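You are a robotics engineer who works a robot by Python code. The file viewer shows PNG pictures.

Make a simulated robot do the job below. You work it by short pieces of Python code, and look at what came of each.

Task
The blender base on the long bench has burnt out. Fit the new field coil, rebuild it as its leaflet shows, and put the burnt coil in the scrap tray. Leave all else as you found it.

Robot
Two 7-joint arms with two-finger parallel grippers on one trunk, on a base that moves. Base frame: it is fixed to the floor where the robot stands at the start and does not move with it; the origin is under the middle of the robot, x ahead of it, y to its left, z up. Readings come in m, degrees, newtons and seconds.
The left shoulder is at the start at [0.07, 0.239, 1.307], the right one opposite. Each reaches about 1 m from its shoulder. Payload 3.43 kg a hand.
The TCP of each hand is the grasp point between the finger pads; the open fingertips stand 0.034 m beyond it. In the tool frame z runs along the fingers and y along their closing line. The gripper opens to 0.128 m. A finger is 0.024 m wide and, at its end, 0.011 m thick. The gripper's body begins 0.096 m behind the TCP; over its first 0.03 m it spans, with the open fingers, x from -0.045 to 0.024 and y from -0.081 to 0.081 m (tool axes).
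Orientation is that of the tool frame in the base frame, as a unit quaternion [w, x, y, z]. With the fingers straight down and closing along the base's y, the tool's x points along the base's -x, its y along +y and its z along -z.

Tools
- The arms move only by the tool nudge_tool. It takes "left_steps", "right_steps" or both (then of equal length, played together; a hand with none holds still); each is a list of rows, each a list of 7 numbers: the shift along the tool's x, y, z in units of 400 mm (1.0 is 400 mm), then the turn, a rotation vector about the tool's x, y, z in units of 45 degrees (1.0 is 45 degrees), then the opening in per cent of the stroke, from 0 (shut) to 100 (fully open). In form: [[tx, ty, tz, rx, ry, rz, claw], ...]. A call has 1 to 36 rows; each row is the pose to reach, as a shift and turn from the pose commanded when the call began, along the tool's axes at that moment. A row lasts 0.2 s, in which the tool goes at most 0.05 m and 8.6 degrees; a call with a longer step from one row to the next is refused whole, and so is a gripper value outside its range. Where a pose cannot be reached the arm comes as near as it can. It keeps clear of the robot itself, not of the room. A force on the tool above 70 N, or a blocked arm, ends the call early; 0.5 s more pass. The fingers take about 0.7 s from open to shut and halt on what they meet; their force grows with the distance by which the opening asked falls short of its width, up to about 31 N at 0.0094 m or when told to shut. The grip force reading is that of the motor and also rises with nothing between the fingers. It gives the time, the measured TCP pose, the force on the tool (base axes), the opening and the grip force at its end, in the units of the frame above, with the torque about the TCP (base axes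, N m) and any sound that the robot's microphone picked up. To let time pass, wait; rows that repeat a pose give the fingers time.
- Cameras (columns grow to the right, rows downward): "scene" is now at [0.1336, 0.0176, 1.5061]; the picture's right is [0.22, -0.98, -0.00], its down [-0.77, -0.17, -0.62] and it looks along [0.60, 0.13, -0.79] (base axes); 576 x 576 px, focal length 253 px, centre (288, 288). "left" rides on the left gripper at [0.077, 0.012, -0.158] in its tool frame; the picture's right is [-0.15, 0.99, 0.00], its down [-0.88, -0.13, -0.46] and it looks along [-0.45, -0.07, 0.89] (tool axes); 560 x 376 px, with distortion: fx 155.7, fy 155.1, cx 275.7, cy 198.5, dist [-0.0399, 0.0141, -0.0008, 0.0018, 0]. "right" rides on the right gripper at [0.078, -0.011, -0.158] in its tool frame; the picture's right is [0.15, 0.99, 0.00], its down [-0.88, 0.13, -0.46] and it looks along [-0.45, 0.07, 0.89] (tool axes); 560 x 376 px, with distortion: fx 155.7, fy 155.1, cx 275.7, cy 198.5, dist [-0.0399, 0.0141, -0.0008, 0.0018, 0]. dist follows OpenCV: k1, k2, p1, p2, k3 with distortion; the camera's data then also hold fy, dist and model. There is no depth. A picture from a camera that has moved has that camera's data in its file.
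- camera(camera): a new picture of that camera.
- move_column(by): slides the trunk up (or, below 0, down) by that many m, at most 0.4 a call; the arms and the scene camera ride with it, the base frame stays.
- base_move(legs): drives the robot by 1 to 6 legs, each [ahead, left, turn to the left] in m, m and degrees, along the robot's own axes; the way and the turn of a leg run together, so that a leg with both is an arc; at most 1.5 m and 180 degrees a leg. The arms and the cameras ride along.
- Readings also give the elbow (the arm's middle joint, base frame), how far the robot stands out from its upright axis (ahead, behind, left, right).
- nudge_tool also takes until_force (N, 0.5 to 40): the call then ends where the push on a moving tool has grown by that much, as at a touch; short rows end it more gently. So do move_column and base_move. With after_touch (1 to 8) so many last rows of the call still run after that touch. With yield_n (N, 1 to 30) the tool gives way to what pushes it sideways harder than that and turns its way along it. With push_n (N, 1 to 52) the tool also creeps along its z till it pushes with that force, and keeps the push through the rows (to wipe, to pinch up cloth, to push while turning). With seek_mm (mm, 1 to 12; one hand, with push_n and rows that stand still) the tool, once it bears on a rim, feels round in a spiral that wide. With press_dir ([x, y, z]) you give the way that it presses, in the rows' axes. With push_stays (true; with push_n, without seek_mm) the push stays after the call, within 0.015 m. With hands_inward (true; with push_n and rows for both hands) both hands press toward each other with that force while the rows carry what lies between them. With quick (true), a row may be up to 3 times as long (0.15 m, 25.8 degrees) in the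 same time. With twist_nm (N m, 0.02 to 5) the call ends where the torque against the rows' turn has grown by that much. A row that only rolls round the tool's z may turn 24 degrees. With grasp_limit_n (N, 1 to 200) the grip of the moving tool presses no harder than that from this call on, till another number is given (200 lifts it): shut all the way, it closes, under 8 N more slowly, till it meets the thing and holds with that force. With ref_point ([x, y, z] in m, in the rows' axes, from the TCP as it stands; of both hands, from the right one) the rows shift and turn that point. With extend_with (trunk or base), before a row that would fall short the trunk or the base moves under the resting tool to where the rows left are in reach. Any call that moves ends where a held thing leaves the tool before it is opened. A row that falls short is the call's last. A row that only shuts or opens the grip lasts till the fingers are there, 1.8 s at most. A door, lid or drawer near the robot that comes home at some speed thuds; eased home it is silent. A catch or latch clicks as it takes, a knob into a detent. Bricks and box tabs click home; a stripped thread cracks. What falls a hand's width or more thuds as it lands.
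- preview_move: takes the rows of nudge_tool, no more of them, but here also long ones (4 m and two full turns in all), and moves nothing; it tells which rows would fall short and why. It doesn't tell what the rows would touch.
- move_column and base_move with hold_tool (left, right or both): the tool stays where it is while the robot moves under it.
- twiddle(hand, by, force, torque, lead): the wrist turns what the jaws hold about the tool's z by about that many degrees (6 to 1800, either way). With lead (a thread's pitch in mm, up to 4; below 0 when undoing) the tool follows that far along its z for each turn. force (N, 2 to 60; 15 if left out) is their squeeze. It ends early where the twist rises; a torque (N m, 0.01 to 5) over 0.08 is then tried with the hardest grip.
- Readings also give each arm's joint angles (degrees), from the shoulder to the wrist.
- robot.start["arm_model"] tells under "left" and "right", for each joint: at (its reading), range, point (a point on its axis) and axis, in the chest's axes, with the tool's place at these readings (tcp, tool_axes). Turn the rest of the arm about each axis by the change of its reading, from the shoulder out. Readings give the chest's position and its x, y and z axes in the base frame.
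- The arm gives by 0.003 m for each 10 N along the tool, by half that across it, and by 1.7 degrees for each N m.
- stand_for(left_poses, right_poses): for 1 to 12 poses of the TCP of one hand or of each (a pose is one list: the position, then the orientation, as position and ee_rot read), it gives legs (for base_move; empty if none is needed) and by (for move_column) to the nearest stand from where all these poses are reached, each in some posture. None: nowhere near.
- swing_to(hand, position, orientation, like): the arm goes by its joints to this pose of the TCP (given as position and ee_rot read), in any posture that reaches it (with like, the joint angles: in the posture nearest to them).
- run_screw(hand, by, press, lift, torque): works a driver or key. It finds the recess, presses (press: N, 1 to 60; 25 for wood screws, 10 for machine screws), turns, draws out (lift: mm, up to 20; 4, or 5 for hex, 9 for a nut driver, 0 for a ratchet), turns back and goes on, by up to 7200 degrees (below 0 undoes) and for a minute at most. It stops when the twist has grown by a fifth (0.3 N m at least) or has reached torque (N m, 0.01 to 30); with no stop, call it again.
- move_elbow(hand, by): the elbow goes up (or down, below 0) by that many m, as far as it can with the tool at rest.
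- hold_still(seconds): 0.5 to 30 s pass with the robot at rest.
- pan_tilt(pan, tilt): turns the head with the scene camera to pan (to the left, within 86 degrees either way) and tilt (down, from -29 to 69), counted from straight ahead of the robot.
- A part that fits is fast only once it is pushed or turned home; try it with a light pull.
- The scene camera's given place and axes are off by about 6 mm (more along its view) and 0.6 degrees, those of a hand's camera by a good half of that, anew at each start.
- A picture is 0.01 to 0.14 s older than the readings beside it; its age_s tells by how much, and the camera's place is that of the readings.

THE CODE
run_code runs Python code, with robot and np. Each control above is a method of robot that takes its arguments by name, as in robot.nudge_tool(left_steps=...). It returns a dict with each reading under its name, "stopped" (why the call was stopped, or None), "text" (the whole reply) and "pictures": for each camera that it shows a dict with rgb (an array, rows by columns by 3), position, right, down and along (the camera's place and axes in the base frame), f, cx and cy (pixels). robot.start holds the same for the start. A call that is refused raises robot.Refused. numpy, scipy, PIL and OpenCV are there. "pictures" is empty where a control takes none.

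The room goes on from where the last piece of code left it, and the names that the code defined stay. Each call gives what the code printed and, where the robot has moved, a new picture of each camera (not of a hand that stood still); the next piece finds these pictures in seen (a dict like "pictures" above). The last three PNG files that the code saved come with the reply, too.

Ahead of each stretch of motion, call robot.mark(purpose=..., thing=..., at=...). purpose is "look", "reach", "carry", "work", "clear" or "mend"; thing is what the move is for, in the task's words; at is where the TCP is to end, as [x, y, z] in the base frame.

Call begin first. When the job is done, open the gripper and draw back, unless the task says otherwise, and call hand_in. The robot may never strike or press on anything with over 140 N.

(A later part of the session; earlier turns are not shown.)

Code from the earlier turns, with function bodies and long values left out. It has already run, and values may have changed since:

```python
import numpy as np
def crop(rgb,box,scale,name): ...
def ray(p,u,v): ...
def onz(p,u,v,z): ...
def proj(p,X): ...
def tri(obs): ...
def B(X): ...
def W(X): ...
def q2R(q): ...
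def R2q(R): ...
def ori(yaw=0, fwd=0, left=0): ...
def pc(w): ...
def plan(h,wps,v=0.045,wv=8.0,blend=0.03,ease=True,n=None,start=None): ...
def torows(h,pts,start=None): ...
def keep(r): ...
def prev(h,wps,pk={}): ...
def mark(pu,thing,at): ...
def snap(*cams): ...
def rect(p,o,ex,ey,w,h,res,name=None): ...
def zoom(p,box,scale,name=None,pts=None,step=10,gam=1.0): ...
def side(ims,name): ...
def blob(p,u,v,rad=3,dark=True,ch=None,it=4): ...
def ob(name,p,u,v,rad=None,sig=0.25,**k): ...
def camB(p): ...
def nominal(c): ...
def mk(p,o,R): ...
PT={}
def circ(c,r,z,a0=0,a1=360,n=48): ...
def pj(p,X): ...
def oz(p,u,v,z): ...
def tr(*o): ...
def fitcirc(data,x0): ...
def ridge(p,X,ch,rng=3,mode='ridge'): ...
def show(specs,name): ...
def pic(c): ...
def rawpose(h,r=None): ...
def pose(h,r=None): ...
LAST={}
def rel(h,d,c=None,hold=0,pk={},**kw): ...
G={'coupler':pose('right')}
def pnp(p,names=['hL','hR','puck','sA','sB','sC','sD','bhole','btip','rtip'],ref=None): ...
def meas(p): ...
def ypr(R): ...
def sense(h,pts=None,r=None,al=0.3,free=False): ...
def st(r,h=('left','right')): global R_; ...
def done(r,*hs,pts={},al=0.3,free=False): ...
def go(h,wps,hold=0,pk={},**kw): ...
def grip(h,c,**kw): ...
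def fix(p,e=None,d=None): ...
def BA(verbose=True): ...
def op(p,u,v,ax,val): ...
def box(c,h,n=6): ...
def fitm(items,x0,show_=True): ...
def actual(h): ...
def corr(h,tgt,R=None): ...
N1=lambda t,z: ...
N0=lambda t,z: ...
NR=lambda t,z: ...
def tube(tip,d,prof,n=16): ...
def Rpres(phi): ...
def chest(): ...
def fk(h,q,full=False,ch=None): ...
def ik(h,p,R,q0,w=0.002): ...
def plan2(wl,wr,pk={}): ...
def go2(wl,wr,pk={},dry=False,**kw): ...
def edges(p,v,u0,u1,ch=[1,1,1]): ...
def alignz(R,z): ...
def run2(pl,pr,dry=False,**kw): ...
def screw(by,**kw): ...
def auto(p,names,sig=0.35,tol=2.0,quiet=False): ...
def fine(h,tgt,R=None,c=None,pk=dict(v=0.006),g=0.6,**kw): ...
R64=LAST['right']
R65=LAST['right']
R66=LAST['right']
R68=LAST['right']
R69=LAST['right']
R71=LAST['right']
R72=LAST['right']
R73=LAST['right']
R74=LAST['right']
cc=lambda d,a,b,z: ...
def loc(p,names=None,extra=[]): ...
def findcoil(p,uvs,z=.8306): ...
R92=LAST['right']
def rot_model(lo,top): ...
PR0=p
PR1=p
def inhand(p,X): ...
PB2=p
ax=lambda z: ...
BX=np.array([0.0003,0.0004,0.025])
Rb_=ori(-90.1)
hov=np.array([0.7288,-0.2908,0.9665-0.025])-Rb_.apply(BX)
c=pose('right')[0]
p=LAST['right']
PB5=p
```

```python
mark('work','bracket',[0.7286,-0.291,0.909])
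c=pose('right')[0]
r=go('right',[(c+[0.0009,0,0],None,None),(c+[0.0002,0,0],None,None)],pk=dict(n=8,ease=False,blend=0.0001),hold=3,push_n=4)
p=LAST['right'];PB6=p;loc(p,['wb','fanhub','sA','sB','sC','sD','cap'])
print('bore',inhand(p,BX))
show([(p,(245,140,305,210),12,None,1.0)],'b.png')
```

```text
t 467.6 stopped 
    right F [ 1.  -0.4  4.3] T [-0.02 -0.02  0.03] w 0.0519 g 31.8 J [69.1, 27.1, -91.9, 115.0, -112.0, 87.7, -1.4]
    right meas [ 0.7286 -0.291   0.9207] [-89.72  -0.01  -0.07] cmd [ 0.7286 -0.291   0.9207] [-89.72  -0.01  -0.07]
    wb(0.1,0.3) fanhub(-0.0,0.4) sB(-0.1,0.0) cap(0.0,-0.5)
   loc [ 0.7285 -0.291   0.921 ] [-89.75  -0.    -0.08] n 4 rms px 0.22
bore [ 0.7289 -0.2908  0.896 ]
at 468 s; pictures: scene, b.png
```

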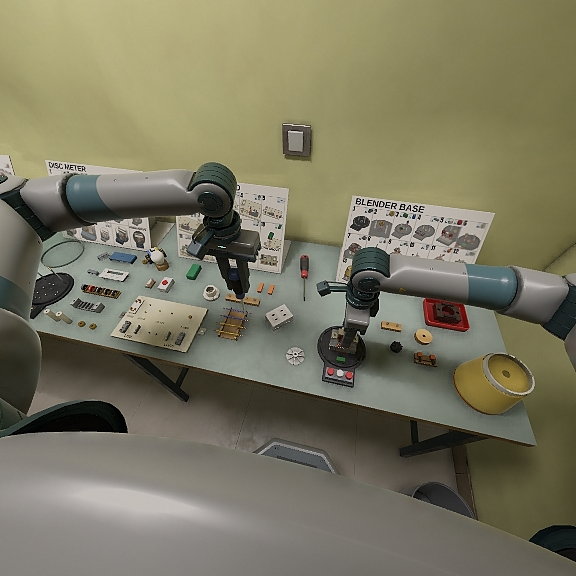

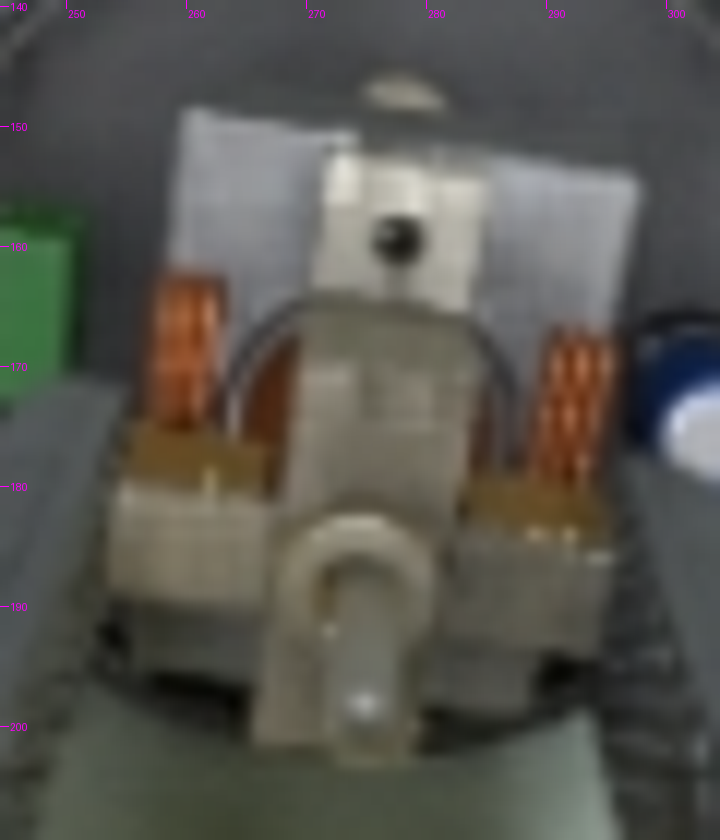

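```python
for q in (PB5,PB6):
    uv=blob(q,275,198,2.2,dark=False);print(uv,oz(q,*uv,0.935))
    print('boss',oz(q,274.4,188.6,inhand(q,[0,0,0.0105])[2]))
q=PB6
zb=inhand(q,[0,0,0.0105])[2]
M=[circ([0.7288,-0.2908],0.003,0.935,n=16),circ([0.7288,-0.2908],0.003,zb,n=16),circ([0.7288,-0.2908],0.0175,0.86,n=60)]
show([(q,(258,160,292,205),16,M,1.0),(PB2,(90,165,165,215),8,None,1.0)],'a.png')
# the look of the shaft in the bore when fitted
show([(R73,(258,160,292,215),14,None,1.0),(R72,(258,160,292,215),14,None,1.0)],'b.png')
for k in (R71,R72,R73): print((k.get('best') or meas(k))[0])
```

```text
(274.93150139386705, 198.0250896057348) [ 0.7297 -0.289   0.935 ]
boss [ 0.7288 -0.2892  0.9104]
(274.9128065395096, 198.03814713896455) [ 0.7293 -0.2889  0.935 ]
boss [ 0.7285 -0.2891  0.9105]
[ 0.729  -0.2899  0.9082]
[ 0.7285 -0.29    0.9087]
[ 0.7288 -0.2902  0.9176]
at 468 s; pictures: a.png, b.png
```

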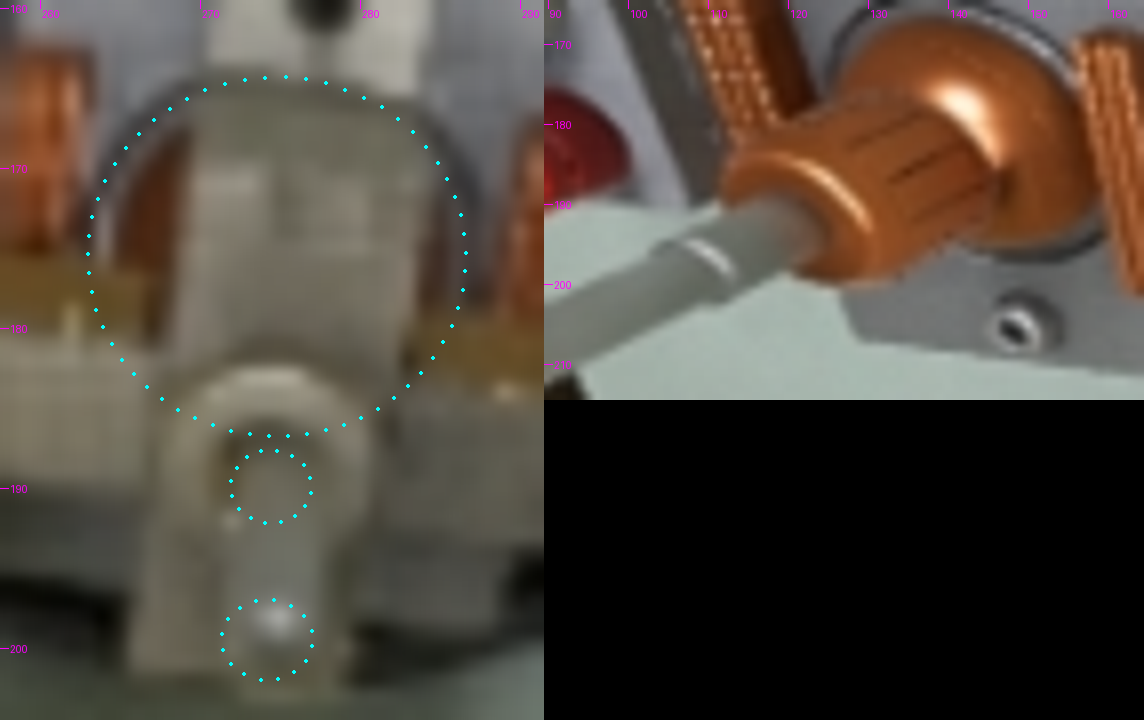

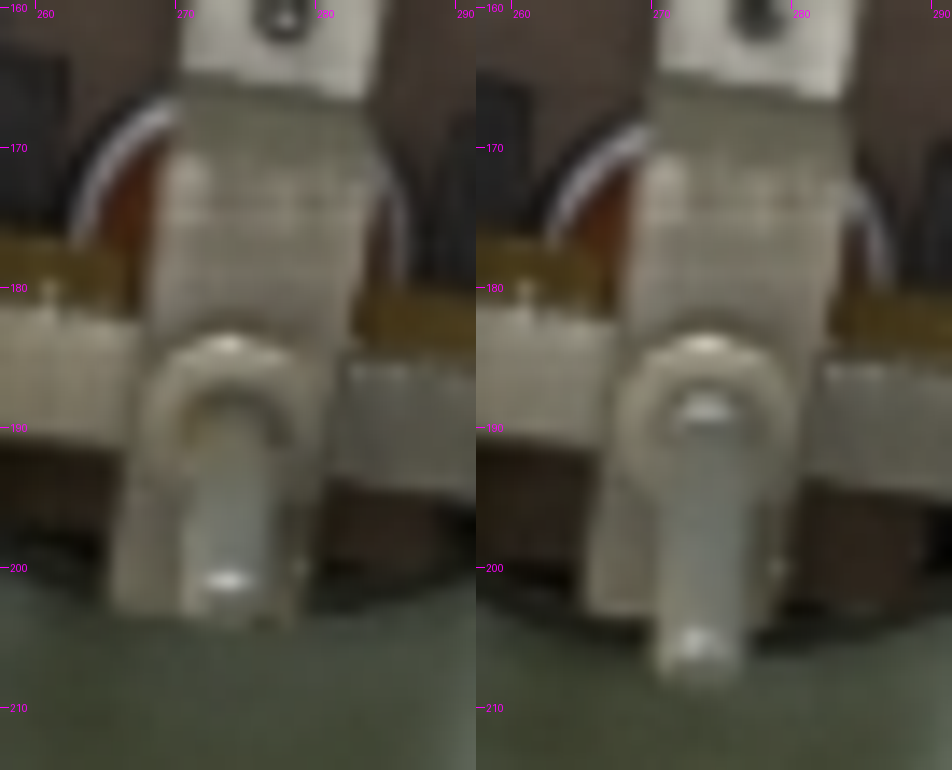

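```python
r=rel('right',[0.0018,0,0],pk=dict(n=8,ease=False),hold=2,push_n=3)
p=LAST['right'];PB7=p;loc(p,['wb','fanhub','sA','sB','sC','sD','cap'])
print('bore',inhand(p,BX))
show([(p,(245,140,305,210),12,None,1.0)],'b.png')
```

```text
t 469.8 stopped 
    right F [-0.1  1.4  2.2] T [-0.01 -0.04  0.  ] w 0.0519 g 30.8 J [69.2, 27.1, -91.8, 114.8, -111.8, 87.6, -1.7]
    right meas [ 0.7301 -0.2905  0.9209] [-89.75   0.03  -0.13] cmd [ 0.7301 -0.2905  0.9209] [-89.75   0.03  -0.13]
    wb(-0.1,-0.3) fanhub(-0.1,-0.5) sB(0.3,-1.2) cap(0.2,-1.0)
   loc [ 0.73   -0.2913  0.9209] [-89.78   0.03  -0.14] n 4 rms px 0.2
bore [ 0.7304 -0.2911  0.8959]
at 470 s; pictures: scene, b.png
```

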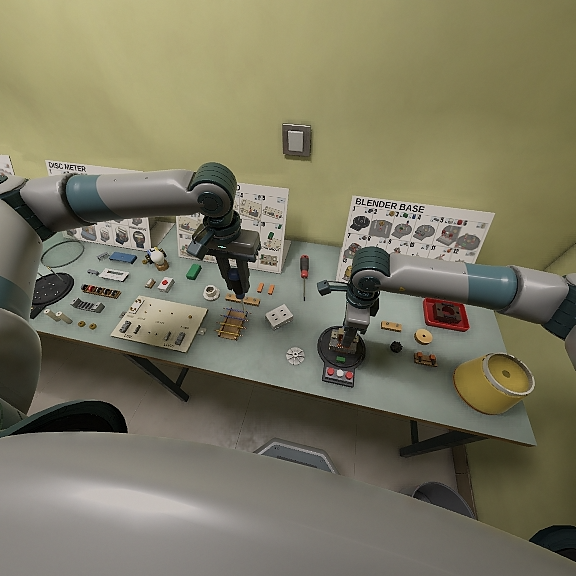

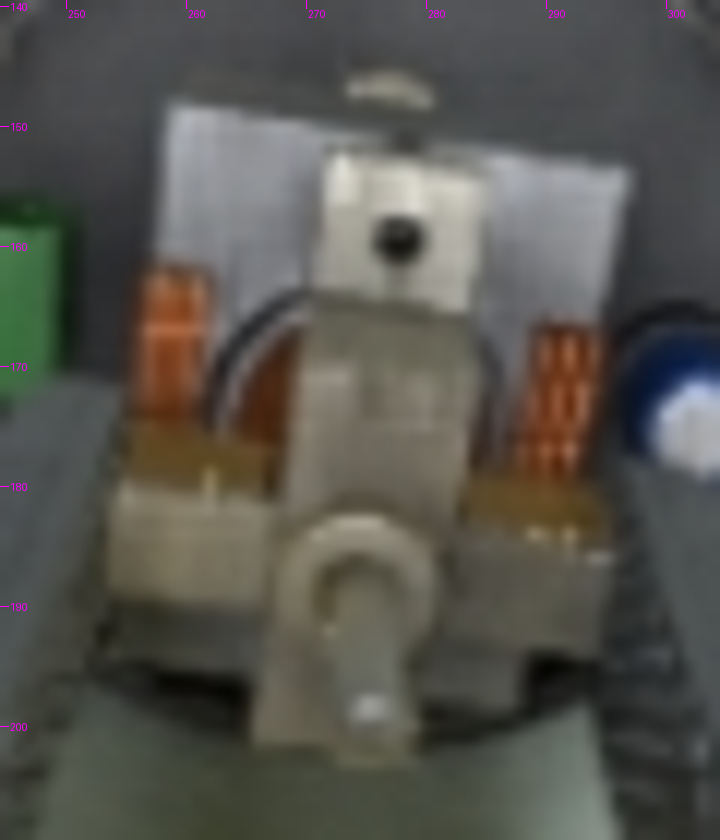

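```python
r=rel('right',[0.0015,0,0],pk=dict(n=8,ease=False),hold=2,push_n=3)
p=LAST['right'];PB8=p;loc(p,['wb','fanhub','sA','sB','sC','sD','cap'])
print('bore',inhand(p,BX))
show([(p,(245,140,305,210),12,None,1.0)],'b.png')
```

```text
t 472.0 stopped 
    right F [-1.  -0.2  3.2] T [-0.01 -0.03  0.02] w 0.0519 g 31.0 J [69.2, 27.1, -91.8, 114.5, -111.8, 87.6, -1.9]
    right meas [ 0.7311 -0.2905  0.9212] [-89.73   0.04  -0.12] cmd [ 0.7311 -0.2905  0.9212] [-89.73   0.04  -0.12]
    wb(-0.2,0.2) fanhub(-0.3,-0.3) sB(0.2,-0.7) cap(0.2,-0.7)
   loc [ 0.7311 -0.2909  0.9211] [-89.76   0.03  -0.13] n 4 rms px 0.24
bore [ 0.7315 -0.2906  0.8961]
at 472 s; pictures: scene, b.png
```

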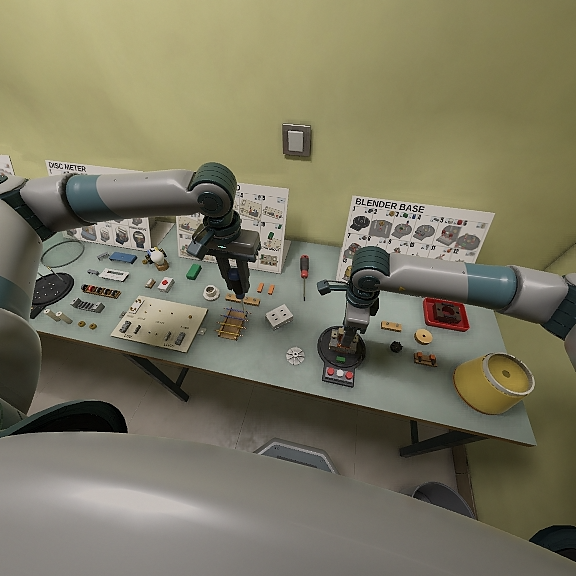

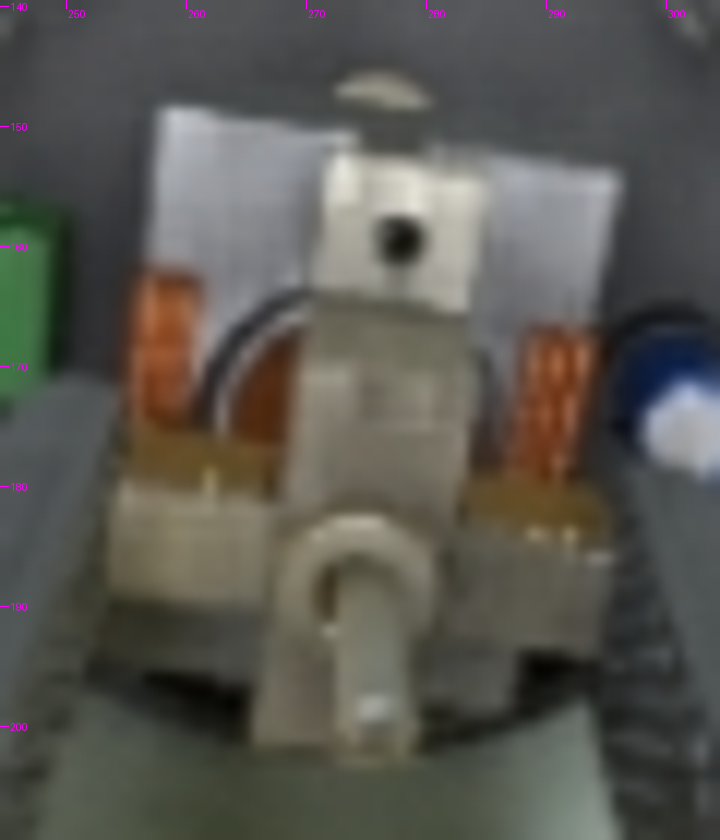

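```python
from scipy.ndimage import map_coordinates
def prof(q,v0,u0=266,u1=284,w=1.0):
    g=q['rgb'].astype(float);us=np.arange(u0,u1,0.25)
    out=[]
    for ch in range(3):
        out.append(np.mean([map_coordinates(g[...,ch],[v0+dv+(us-275)*0.09,us],order=3) for dv in np.linspace(-w,w,5)],0))
    return us,np.array(out)
for q in (PB5,PB6,PB7,PB8,R73):
    print(np.round(blob(q,275.2,198.2 if q is not R73 else 201,2.5,dark=False),2),np.round(blob(q,277.7,159.4,3.2),2),q['best'][0] if 'best' in q else None)
show([(q,(264,179,285,206),14,None,0.9) for q in (PB5,PB7,PB8,R73)],'a.png')
```

```text
[274.93 197.99] [277.76 159.73] [ 0.7289 -0.2911  0.9209]
[274.91 198.04] [277.8  159.87] [ 0.7285 -0.291   0.921 ]
[275.51 198.5 ] [277.76 159.78] [ 0.73   -0.2913  0.9209]
[275.41 198.43] [277.88 159.75] [ 0.7311 -0.2909  0.9211]
[273.52 200.86] [277.84 160.61] [ 0.7288 -0.2902  0.9176]
at 472 s; pictures: a.png
```

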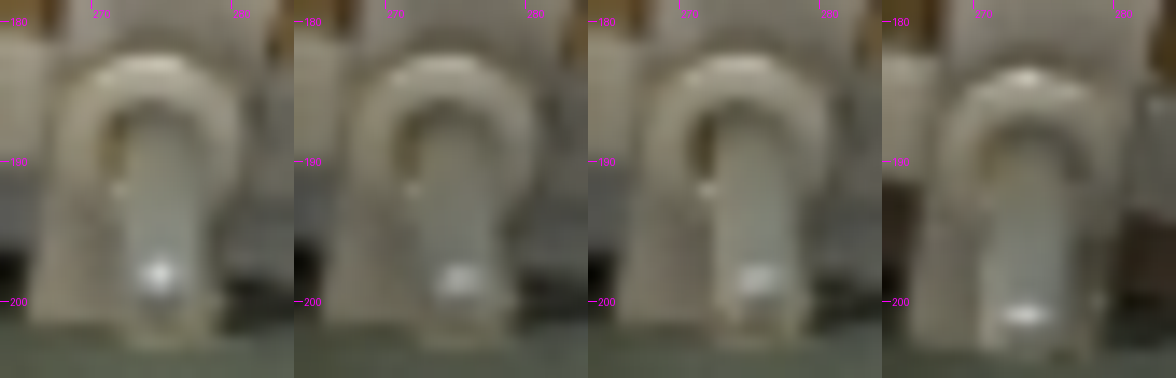

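```python
r=rel('right',[0.0012,0,0],pk=dict(n=6,ease=False),hold=2,push_n=3)
p=LAST['right'];PB9=p;loc(p,['wb','fanhub','sA','sB','sC','sD','cap'])
print('bore',inhand(p,BX),np.round(blob(p,275.2,198.2,2.5,dark=False),2))
show([(p,(245,140,305,210),12,None,1.0)],'b.png')
```

```text
t 474.0 stopped 
    right F [-2.9 -0.8  1. ] T [ 0.01  0.15 -0.01] w 0.0519 g 31.2 J [68.8, 26.9, -92.0, 113.7, -112.0, 87.2, -2.4]
    right meas [ 0.7321 -0.2907  0.9157] [-89.76   0.33  -0.11] cmd [ 0.7321 -0.2907  0.9157] [-89.76   0.33  -0.11]
    wb(-0.3,0.2) fanhub(-0.3,-0.2) sB(0.1,-0.6) cap(0.3,-1.1)
   loc [ 0.7321 -0.2911  0.9157] [-89.79   0.32  -0.11] n 4 rms px 0.36
bore [ 0.7324 -0.2908  0.8907] [275.04 201.05]
at 474 s; pictures: scene, right, b.png
```

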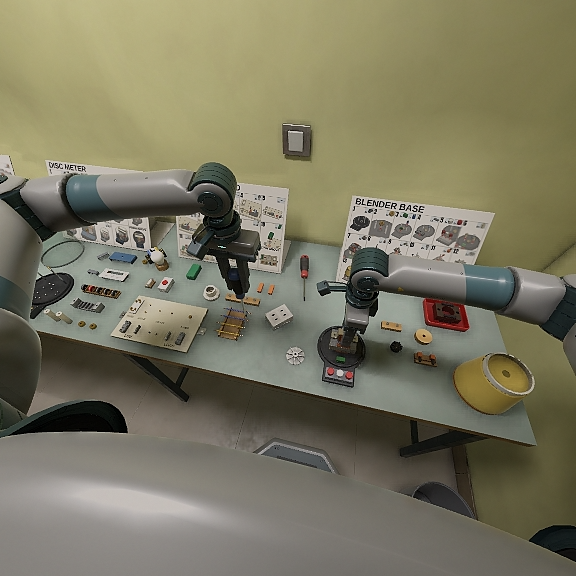

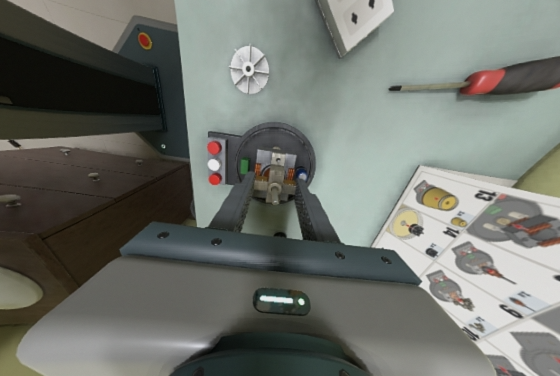

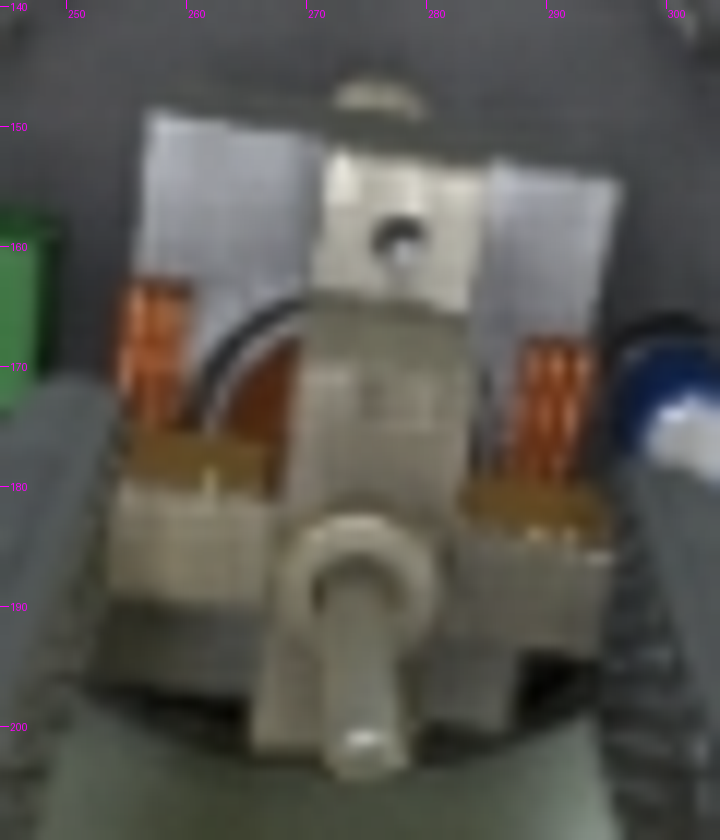

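```python
r=rel('right',[-0.0040,0.0,-0.001],pk=dict(n=5,ease=False),until_force=6)
p=LAST['right'];PB10=p;loc(p,['wb','fanhub','sA','sB','sC','sD','cap'])
print('bore',inhand(p,BX),'foot hole',oz(p,*blob(p,277.7,159.4,3.2),inhand(p,[0,0,0.0429])[2]))
show([(p,(245,140,305,210),8,None,1.0),(R73,(245,140,305,210),8,None,1.0)],'b.png')
```

```text
t 475.4 stopped 
    right F [ 1.   0.6 -0.5] T [0.01 0.   0.03] w 0.0519 g 31.4 J [68.5, 27.1, -92.2, 114.4, -112.6, 87.2, -1.8]
    right meas [ 0.7293 -0.2914  0.9131] [-89.8    0.02  -0.05] cmd [ 0.7285 -0.2909  0.9142] [-89.77   0.23  -0.09]
    wb(0.0,-0.1) fanhub(-0.1,-0.2) sB(0.1,-0.4) cap(0.1,-1.0)
   loc [ 0.7293 -0.2918  0.9135] [-89.82   0.01  -0.05] n 4 rms px 0.27
bore [ 0.7297 -0.2915  0.8885] foot hole [ 0.7294 -0.2627  0.8706]
at 475 s; pictures: scene, b.png
```

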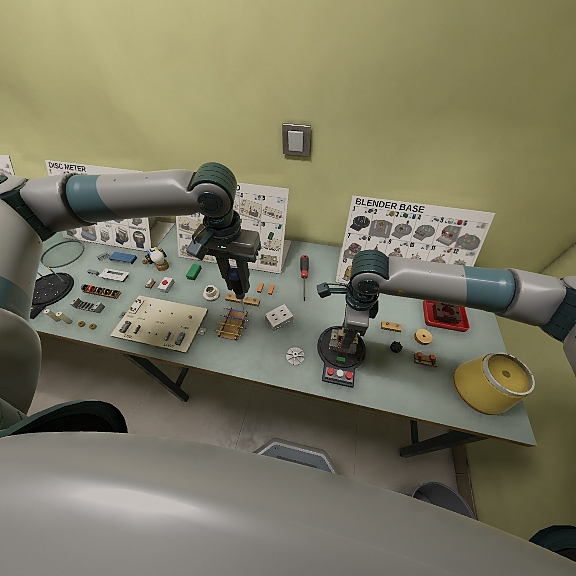

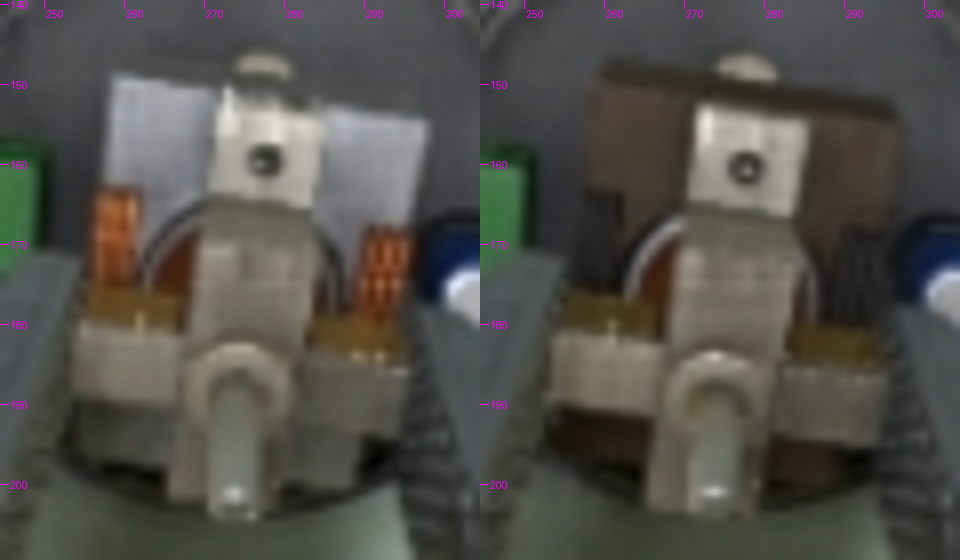

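```python
c=pose('right')[0]
r=go('right',[(c+[0,0.0002,-0.0085],None,None)],pk=dict(v=0.001,ease=False),until_force=4)
p=LAST['right'];PB11=p;loc(p,['wb','fanhub','sA','sB','sC','sD'])
print('bore',inhand(p,BX),'foot hole',oz(p,*blob(p,277.7,159.4,3.2),inhand(p,[0,0,0.0429])[2]))
show([(p,(245,140,305,210),8,None,1.0),(R72,(245,140,305,210),8,None,1.0)],'b.png')
```

```text
t 477.6 stopped stopped in row 9 (right hand): the force on the tool changed by as much as was asked; the 
    right F [ 0.3  0.2 -0.1] T [0.01 0.   0.01] w 0.0519 g 31.0 J [68.2, 27.1, -92.4, 114.1, -113.0, 86.9, -2.0]
    right meas [ 0.7288 -0.2914  0.9098] [-89.8    0.09  -0.04] cmd [ 0.7286 -0.291   0.9098] [-89.78   0.19  -0.08]
    wb(-0.4,0.1) fanhub(-0.4,-0.2) sB(-0.1,-0.5)
   loc [ 0.7291 -0.2915  0.9093] [-89.81   0.09  -0.05] n 3 rms px 0.07
bore [ 0.7295 -0.2912  0.8843] foot hole [ 0.7287 -0.262   0.8664]
at 478 s; pictures: scene, right, b.png
```

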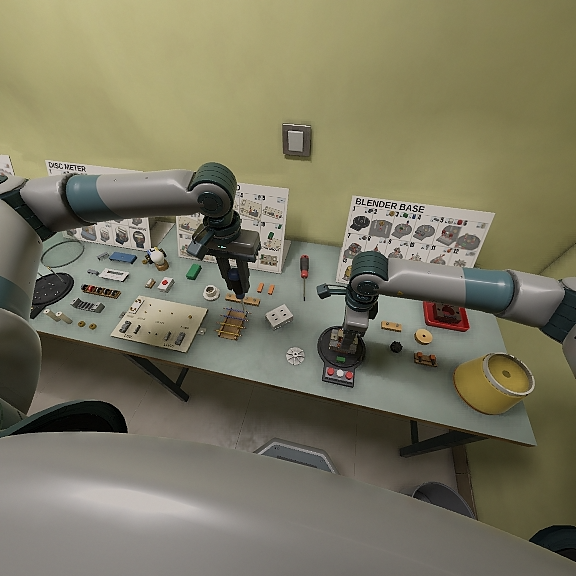

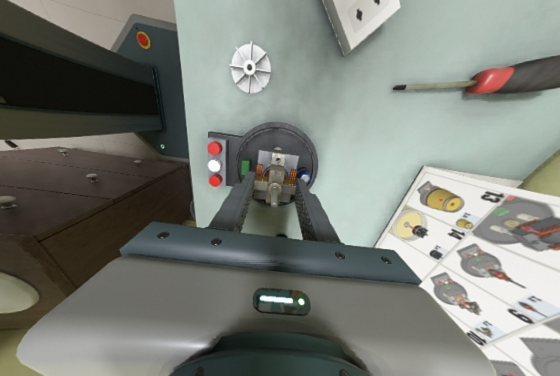

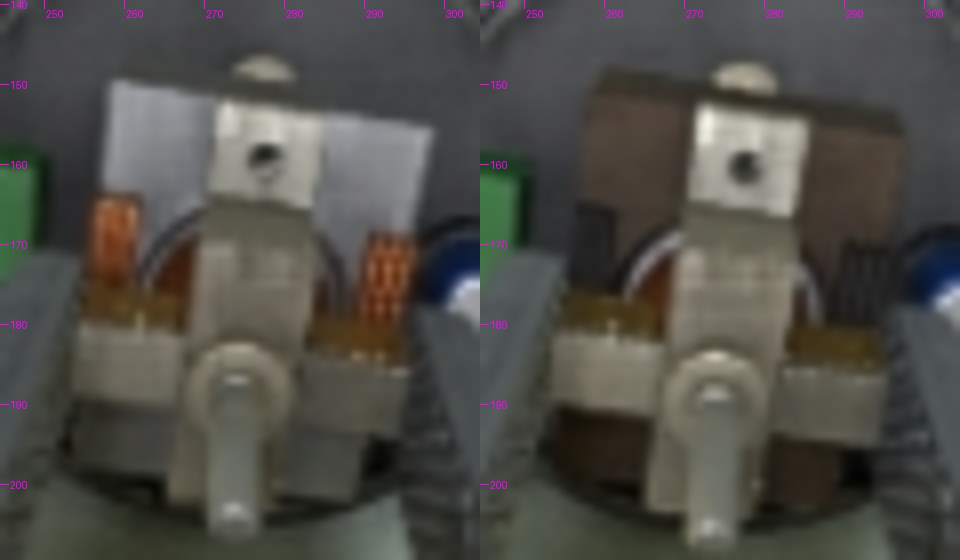

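```python
print({k:(v[0],ypr(v[1])) for k,v in G.items() if isinstance(v,tuple) and 'scr' in k})
for k in ['R%d'%i for i in range(55,73)]:
    if k in globals():
        q=globals()[k];t_,R_q=q.get('best') or meas(q);print(k,t_,ypr(R_q))
mark('clear','bracket',[0.7288,-0.32,0.942])
r=grip('right',pc(0.064))
PB12=LAST['right']
mark('reach','screw',[0.8364,-0.4195,0.8503])
r=go('right',[((0.7288,-0.2912,0.935),None,None),((0.7288,-0.33,0.95),None,None),((0.80,-0.395,0.93),ori(-90),pc(0.03)),((0.8364,-0.4195,0.895),ori(-90),pc(0.02)),((0.8364,-0.4195,0.868),ori(-90),pc(0.018))],pk=dict(v=0.035,blend=0.012))
p=LAST['right'];PS0=p;loc(p,['wb','fanhub','sA','sB','sC','sD','cap'])
show([(p,(245,140,305,210),12,None,1.0)],'b.png')
```

```text
{'screwR': (array([ 0.7291, -0.3262,  0.9012]), array([-90.28,  -0.06,  -0.25])), 'screwR_park': (array([ 0.8364, -0.4628,  0.8494]), array([-90.17,  -0.04,   0.13])), 'screwL': (array([ 0.7291, -0.256 ,  0.9015]), array([-90.14,   0.21,   0.09])), 'screwL_park': (array([ 0.8361, -0.4195,  0.8503]), array([-89.59,  -0.33,  -0.05]))}
R55 [ 0.837  -0.4603  0.8577] [-90.23  -0.04  -0.  ]
R56 [ 0.8364 -0.4631  0.8567] [-90.27  -0.05  -0.04]
R57 [ 0.8365 -0.4632  0.8559] [-90.27  -0.05  -0.02]
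R58 [ 0.8366 -0.4613  0.8564] [-90.26  -0.05  -0.06]
R59 [ 0.8364 -0.4628  0.8494] [-90.17  -0.04   0.13]
R60 [ 0.8368 -0.4628  0.85  ] [-90.14   0.21   0.16]
R61 [ 0.7273 -0.2532  0.9258] [-90.12   0.17   0.11]
R62 [ 0.7286 -0.2566  0.9055] [-90.16   0.17   0.13]
R63 [ 0.7292 -0.2558  0.902 ] [-90.16   0.16   0.13]
R64 [ 0.7291 -0.256   0.9015] [-90.14   0.21   0.09]
R65 [ 0.7301 -0.2558  0.9179] [-90.17   0.21   0.1 ]
R66 [ 0.8378 -0.4183  0.8603] [-89.66  -0.21  -0.33]
R67 [ 0.8359 -0.4184  0.8568] [-89.61  -0.25  -0.24]
R68 [ 0.8361 -0.4195  0.8503] [-89.59  -0.33  -0.05]
R69 [ 0.8366 -0.4204  0.8495] [-89.57  -0.13  -0.13]
R70 [ 0.7305 -0.2917  0.9202] [-90.1    0.39  -0.2 ]
R71 [ 0.729  -0.2899  0.9082] [-90.12   0.52  -0.34]
R72 [ 0.7285 -0.29    0.9087] [-90.17   0.31  -0.16]
t 478.1 stopped 
    right F [0.4 0.2 0.5] T [0.03 0.03 0.  ] w 0.0637 g 0.0 J [68.2, 27.0, -92.4, 114.0, -112.9, 87.0, -2.0]
    right meas [ 0.729  -0.2908  0.9095] [-89.82   0.11  -0.09] cmd [ 0.7286 -0.2909  0.9097] [-89.78   0.18  -0.08]
t 481.6 stopped 
    right F [ 0.1  0.  -0.7] T [-0.02 -0.02 -0.01] w 0.0179 g 0.2 J [67.0, 37.3, -90.4, 96.6, -110.3, 77.9, -28.2]
    right meas [ 0.8358 -0.4209  0.8673] [-90.22  -0.09   0.07] cmd [ 0.8362 -0.4199  0.8678] [-90.07  -0.03   0.02]
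    cap(0.4,0.5)
   loc [ 0.8355 -0.4207  0.8674] [-90.22  -0.08   0.08] n 1 rms px 0.03
at 482 s; pictures: scene, right, b.png
```

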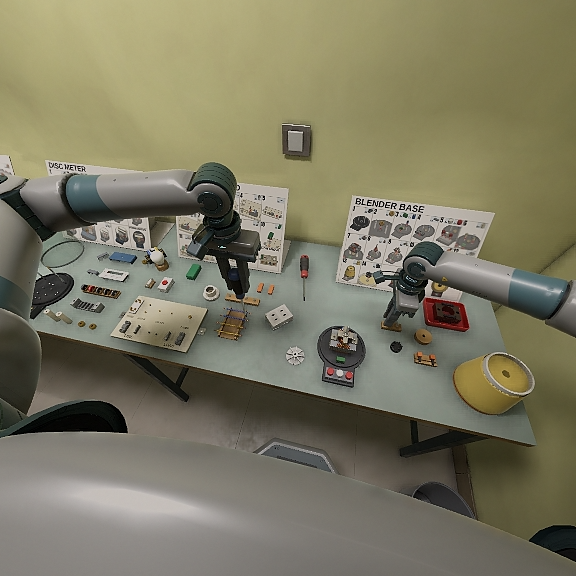

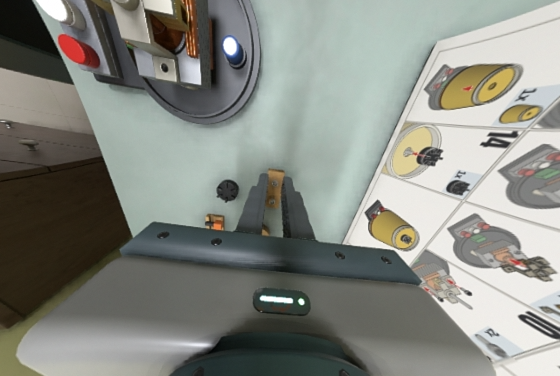

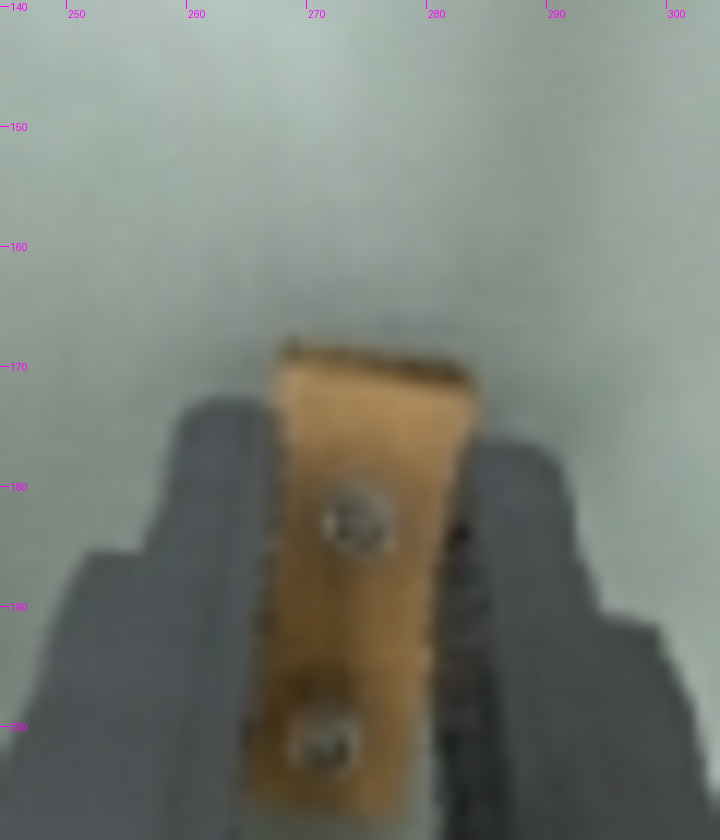

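```python
show([(q,(262,172,288,212),11,None,0.8) for q in (R64,R68,R69,PS0)],'a.png')
show([(PR1,(283,85,313,135),10,None,1),(PR0,(280,85,310,135),10,None,1)],'b.png')
print(oz(PS0,274.3,183,0.8208),PT['hL'],PT['hR'])
```

```text
[ 0.8361 -0.4259  0.8208] [ 0.8367 -0.4258  0.8129] [ 0.8367 -0.4557  0.813 ]
at 482 s; pictures: a.png, b.png
```

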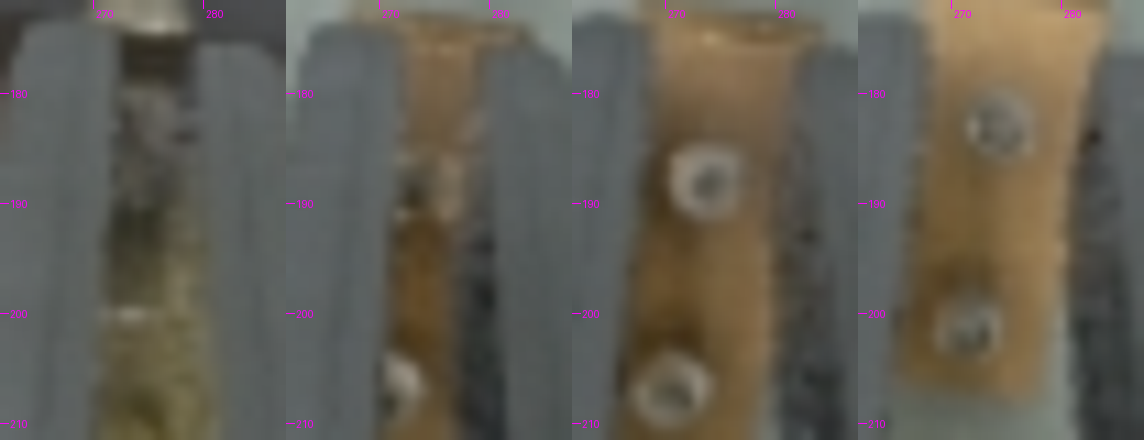

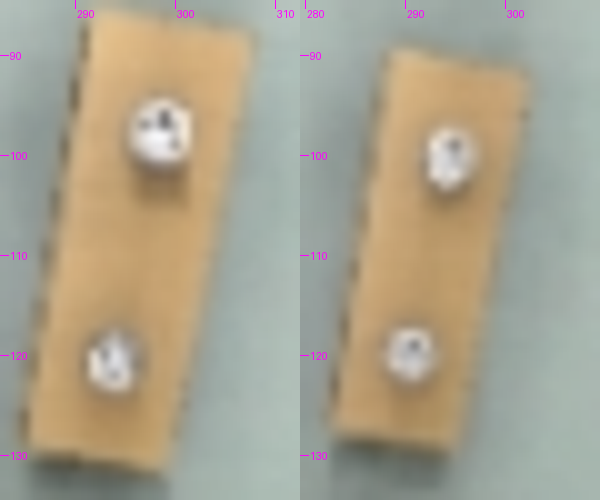

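```python
hl=tr((PR1,298.5,97.6),(PR0,294.5,100.2),(PS0,274.4,183.0),(R69,273.9,187.9));print(hl)
hr=tr((PR1,293.7,120.6),(PR0,290.6,119.8),(PS0,271.5,201.4),(R69,270.5,206.8));print(hr)
for nm in ('R90','R91','R92'):
    q=globals()[nm];print(nm,pj(q,hl if not isinstance(hl,tuple) else hl[0]))
hl_=np.array(hl if not isinstance(hl,tuple) else hl[0]);hr_=np.array(hr if not isinstance(hr,tuple) else hr[0])
q=R92;u,v=pj(q,(hl_+hr_)/2)[0].astype(int)
M=[circ(x,0.004,x[2],n=14) for x in (hl_,hr_)]+[circ(x,0.002,0.813,n=8) for x in (hl_,hr_)]
show([(q,(u-22,v-20,u+22,v+20),12,M,1.0),(q,(u-22,v-20,u+22,v+20),12,None,1.0)],'a.png')
```

```text
(array([ 0.8368, -0.4255,  0.8214]), [0.0001, 0.0006, 0.0006, 0.0002])
(array([ 0.8363, -0.4557,  0.8203]), [0.0002, 0.0004, 0.0005, 0.0004])
R90 [[400.0025 156.8854]]
R91 [[424.8604 170.7117]]
R92 [[426.4063 168.9871]]
at 482 s; pictures: a.png
```

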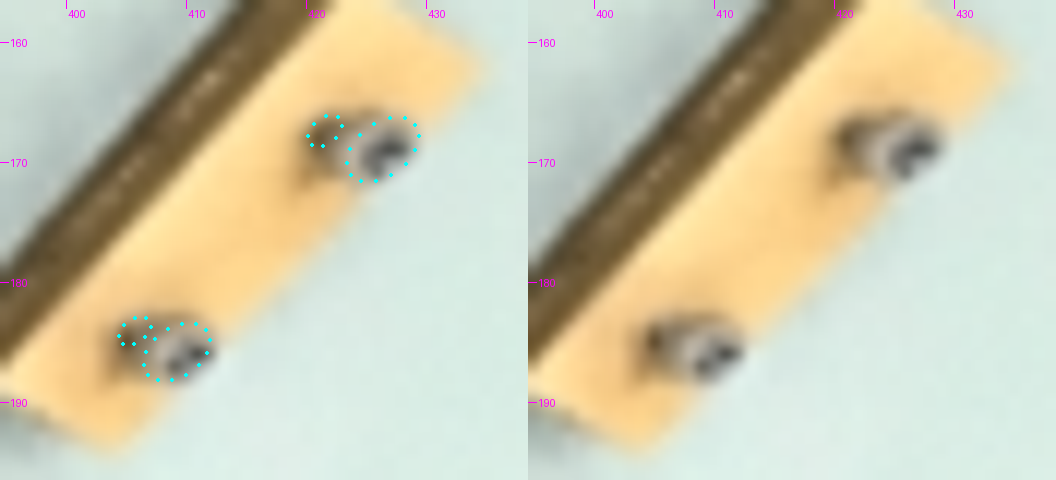

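```python
r=fine('right',[0.8361,-0.4197,0.8500],c=pc(0.015),pk=dict(v=0.006),until_force=3)
p=LAST['right'];PS1=p;loc(p,['cap'])
show([(q,(262,172,288,212),11,None,0.8) for q in (R69,PS1)],'a.png')
```

```text
t 483.0 stopped 
    right F [ 0.   0.6 -0.1] T [0. 0. 0.] w 0.0156 g 0.1 J [65.7, 36.5, -90.9, 94.7, -111.3, 76.5, -28.8]
    right meas [ 0.8364 -0.4191  0.8493] [-90.21   0.05   0.07] cmd [ 0.8365 -0.4192  0.8499] [-90.11  -0.     0.04]
    cap(0.8,0.8)
   loc [ 0.8359 -0.4188  0.8495] [-90.2    0.06   0.08] n 1 rms px 0.04
at 483 s; pictures: scene, right, a.png
```

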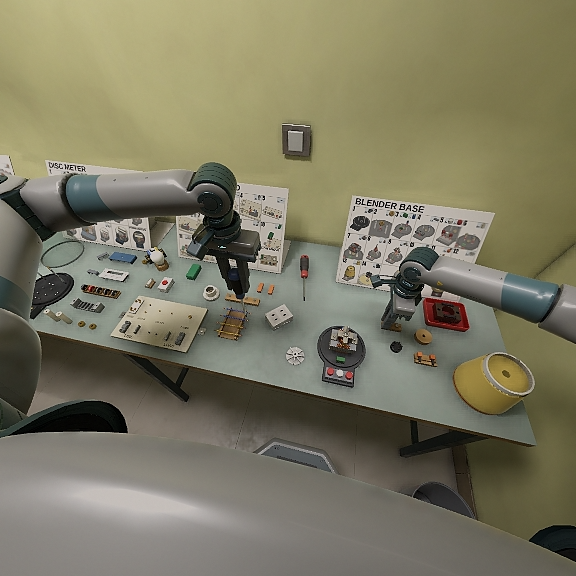

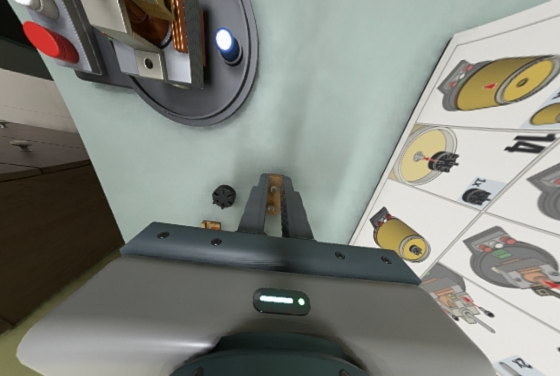

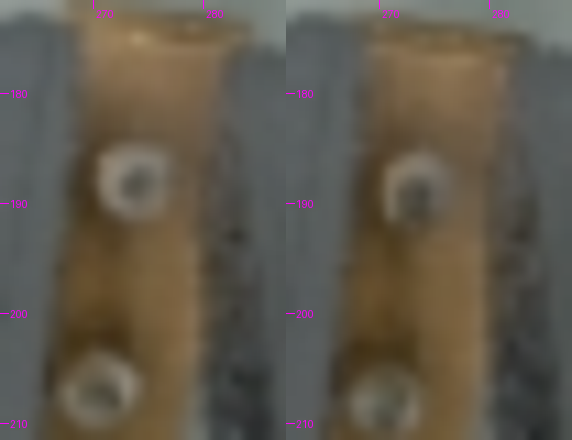

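```python
t_,R_q=p['best'];hd=oz(p,273.5,188.8,0.8212);SX=R_q.inv().apply(hd-t_);print('head in hand',SX)
r=grip('right',0)
PS2=LAST['right']
show([(q,(262,172,288,212),11,None,0.7) for q in (R68,R66,PS2)],'a.png')
```

```text
head in hand [-0.0063 -0.0002  0.0283]
t 483.5 stopped 
    right F [ 0.5 -0.4 -0.4] T [ 0.03  0.   -0.01] w 0.0075 g 30.6 J [65.6, 36.6, -90.9, 95.1, -111.8, 76.2, -28.5]
    right meas [ 0.8363 -0.4189  0.8488] [-90.13  -0.38   0.08] cmd [ 0.8365 -0.4192  0.8498] [-90.11  -0.04   0.04]
at 484 s; pictures: scene, right, a.png
```

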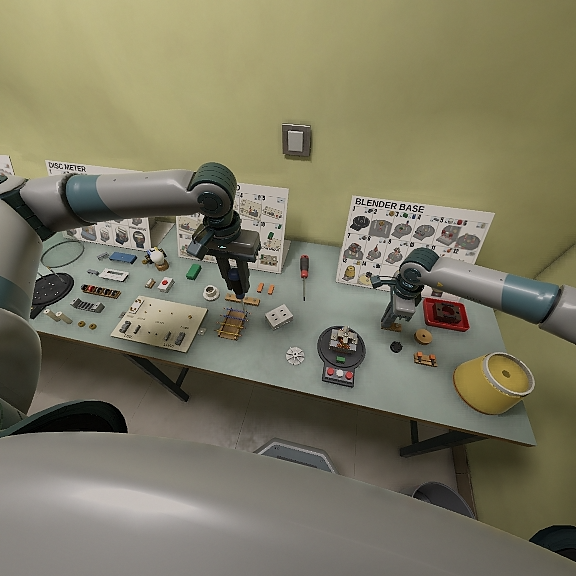

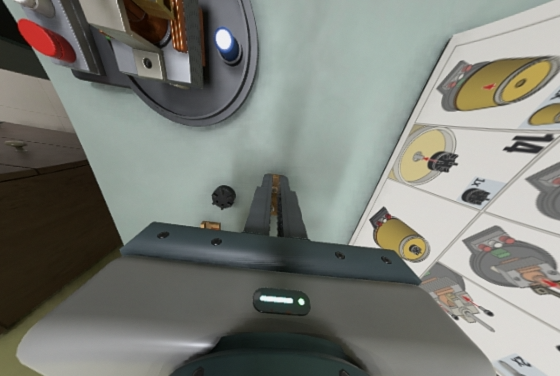

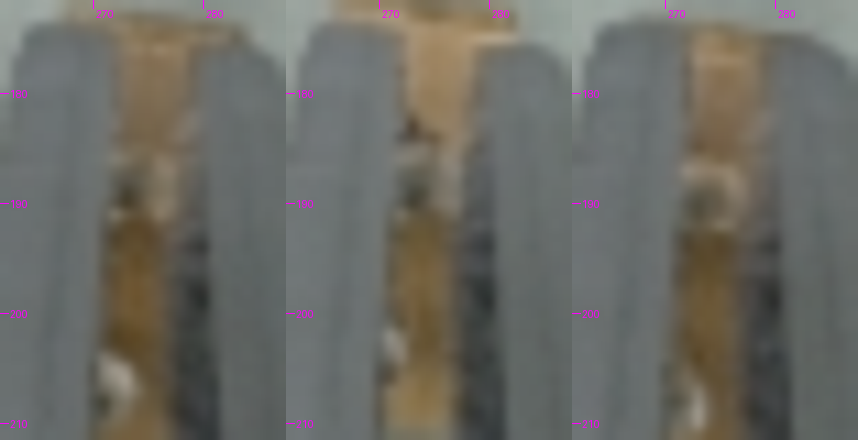

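```python
SE=np.array([-0.0065,0.0003,0.0413])
Rs=ori(-90.1,0.05,0.05)
hov=np.array([0.7289,-0.2622,0.8665+0.005])-Rs.apply(SE);print(hov)
mark('carry','screw',[hov[0],hov[1],0.900])
c=pose('right')[0]
r=go('right',[(c+[0,0,0.03],None,None),((0.80,-0.30,0.935),Rs,None),((0.76,-0.252,0.938),Rs,None),((hov[0],hov[1]+0.0005,0.934),Rs,None),(hov,Rs,None)],pk=dict(v=0.03,blend=0.012))
p=LAST['right'];PS3=p;loc(p,['wb','fanhub','sA','sB','sC','sD','cap'])
print('screw end',inhand(p,SE))
show([(p,(250,160,300,215),11,[circ([0.7289,-0.2622],0.0028,0.8665,n=12)],0.8),(R65,(250,160,300,215),11,None,0.8)],'a.png')
```

```text
[ 0.7286 -0.2557  0.9128]
t 486.5 stopped 
    right F [-0.4  0.9 -0.4] T [-0.    0.01 -0.05] w 0.0075 g 31.2 J [67.8, 22.4, -91.7, 111.7, -113.1, 88.1, 0.3]
    right meas [ 0.7284 -0.2548  0.9118] [-90.17  -0.07   0.12] cmd [ 0.7285 -0.2554  0.9125] [-90.12  -0.06   0.07]
    wb(-0.7,-0.3) fanhub(-0.8,-0.9) sA(-0.1,-1.5) sB(-0.2,-1.4) sC(-0.3,-1.8) sD(-0.4,-1.7) cap(-0.1,-1.0)
   loc [ 0.7292 -0.2558  0.9116] [-90.21  -0.09   0.1 ] n 7 rms px 0.18
screw end [ 0.7295 -0.2623  0.8703]
at 487 s; pictures: scene, right, a.png
```

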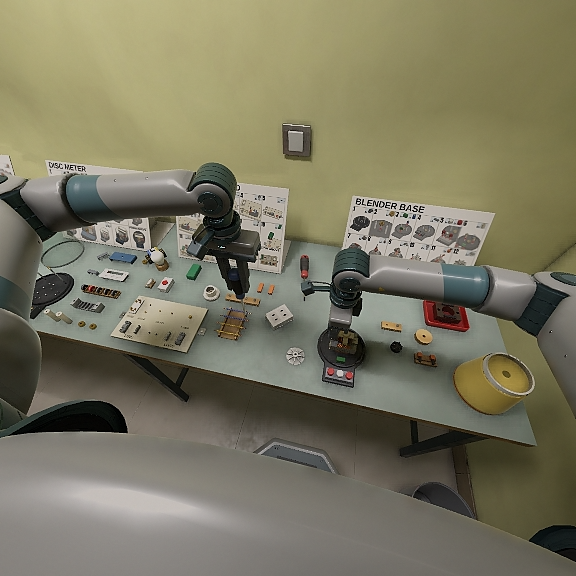

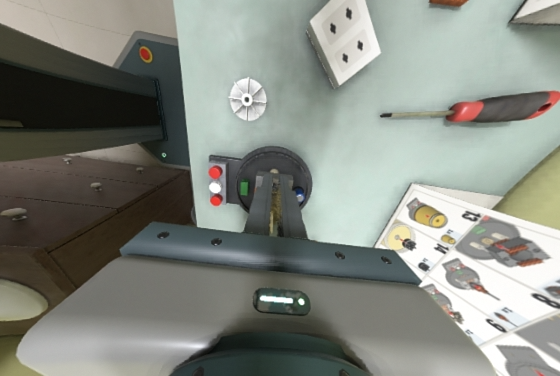

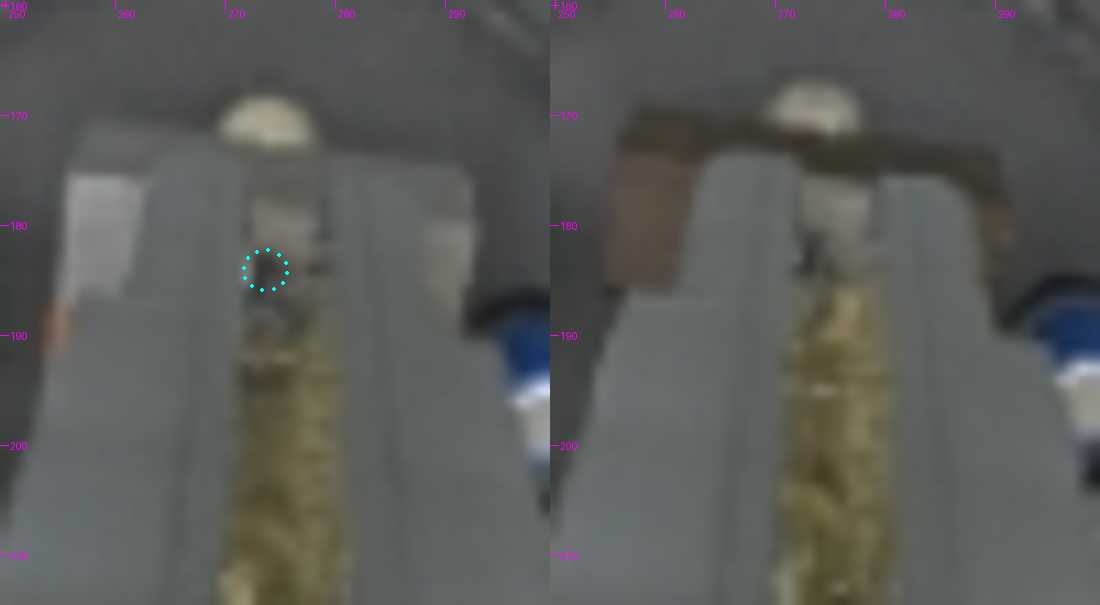

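```python
c=pose('right')[0]
r=go('right',[(c+[-0.0005,0.0001,-0.002],None,None),(c+[-0.0005,0.0001,-0.0145],None,None)],pk=dict(v=0.001,ease=False,blend=0.0003),until_force=2.5)
p=LAST['right'];PS4=p;loc(p,['wb','fanhub','sA','sB','sC','sD','cap'])
print('screw end',inhand(p,SE))
show([(p,(250,160,300,215),11,None,0.8),(R64,(250,160,300,215),11,None,0.8)],'a.png')
```

```text
t 488.4 stopped stopped in row 7 (right hand): the force on the tool changed by as much as was asked; the 
    right F [ 0.4 -0.1  0.2] T [-0.06  0.    0.02] w 0.0075 g 31.0 J [67.6, 22.2, -91.8, 111.5, -113.3, 88.1, 0.4]
    right meas [ 0.7287 -0.2544  0.9088] [-90.24  -0.     0.04] cmd [ 0.7282 -0.2551  0.9088] [-90.16  -0.04   0.06]
    wb(0.0,0.0) fanhub(-0.0,0.0) sA(0.0,0.1) sB(0.1,0.2) sC(-0.0,0.3) sD(0.0,0.2) cap(0.1,-0.6)
   loc [ 0.7286 -0.2544  0.9093] [-90.23  -0.01   0.04] n 7 rms px 0.16
screw end [ 0.7289 -0.2609  0.868 ]
at 488 s; pictures: scene, a.png
```

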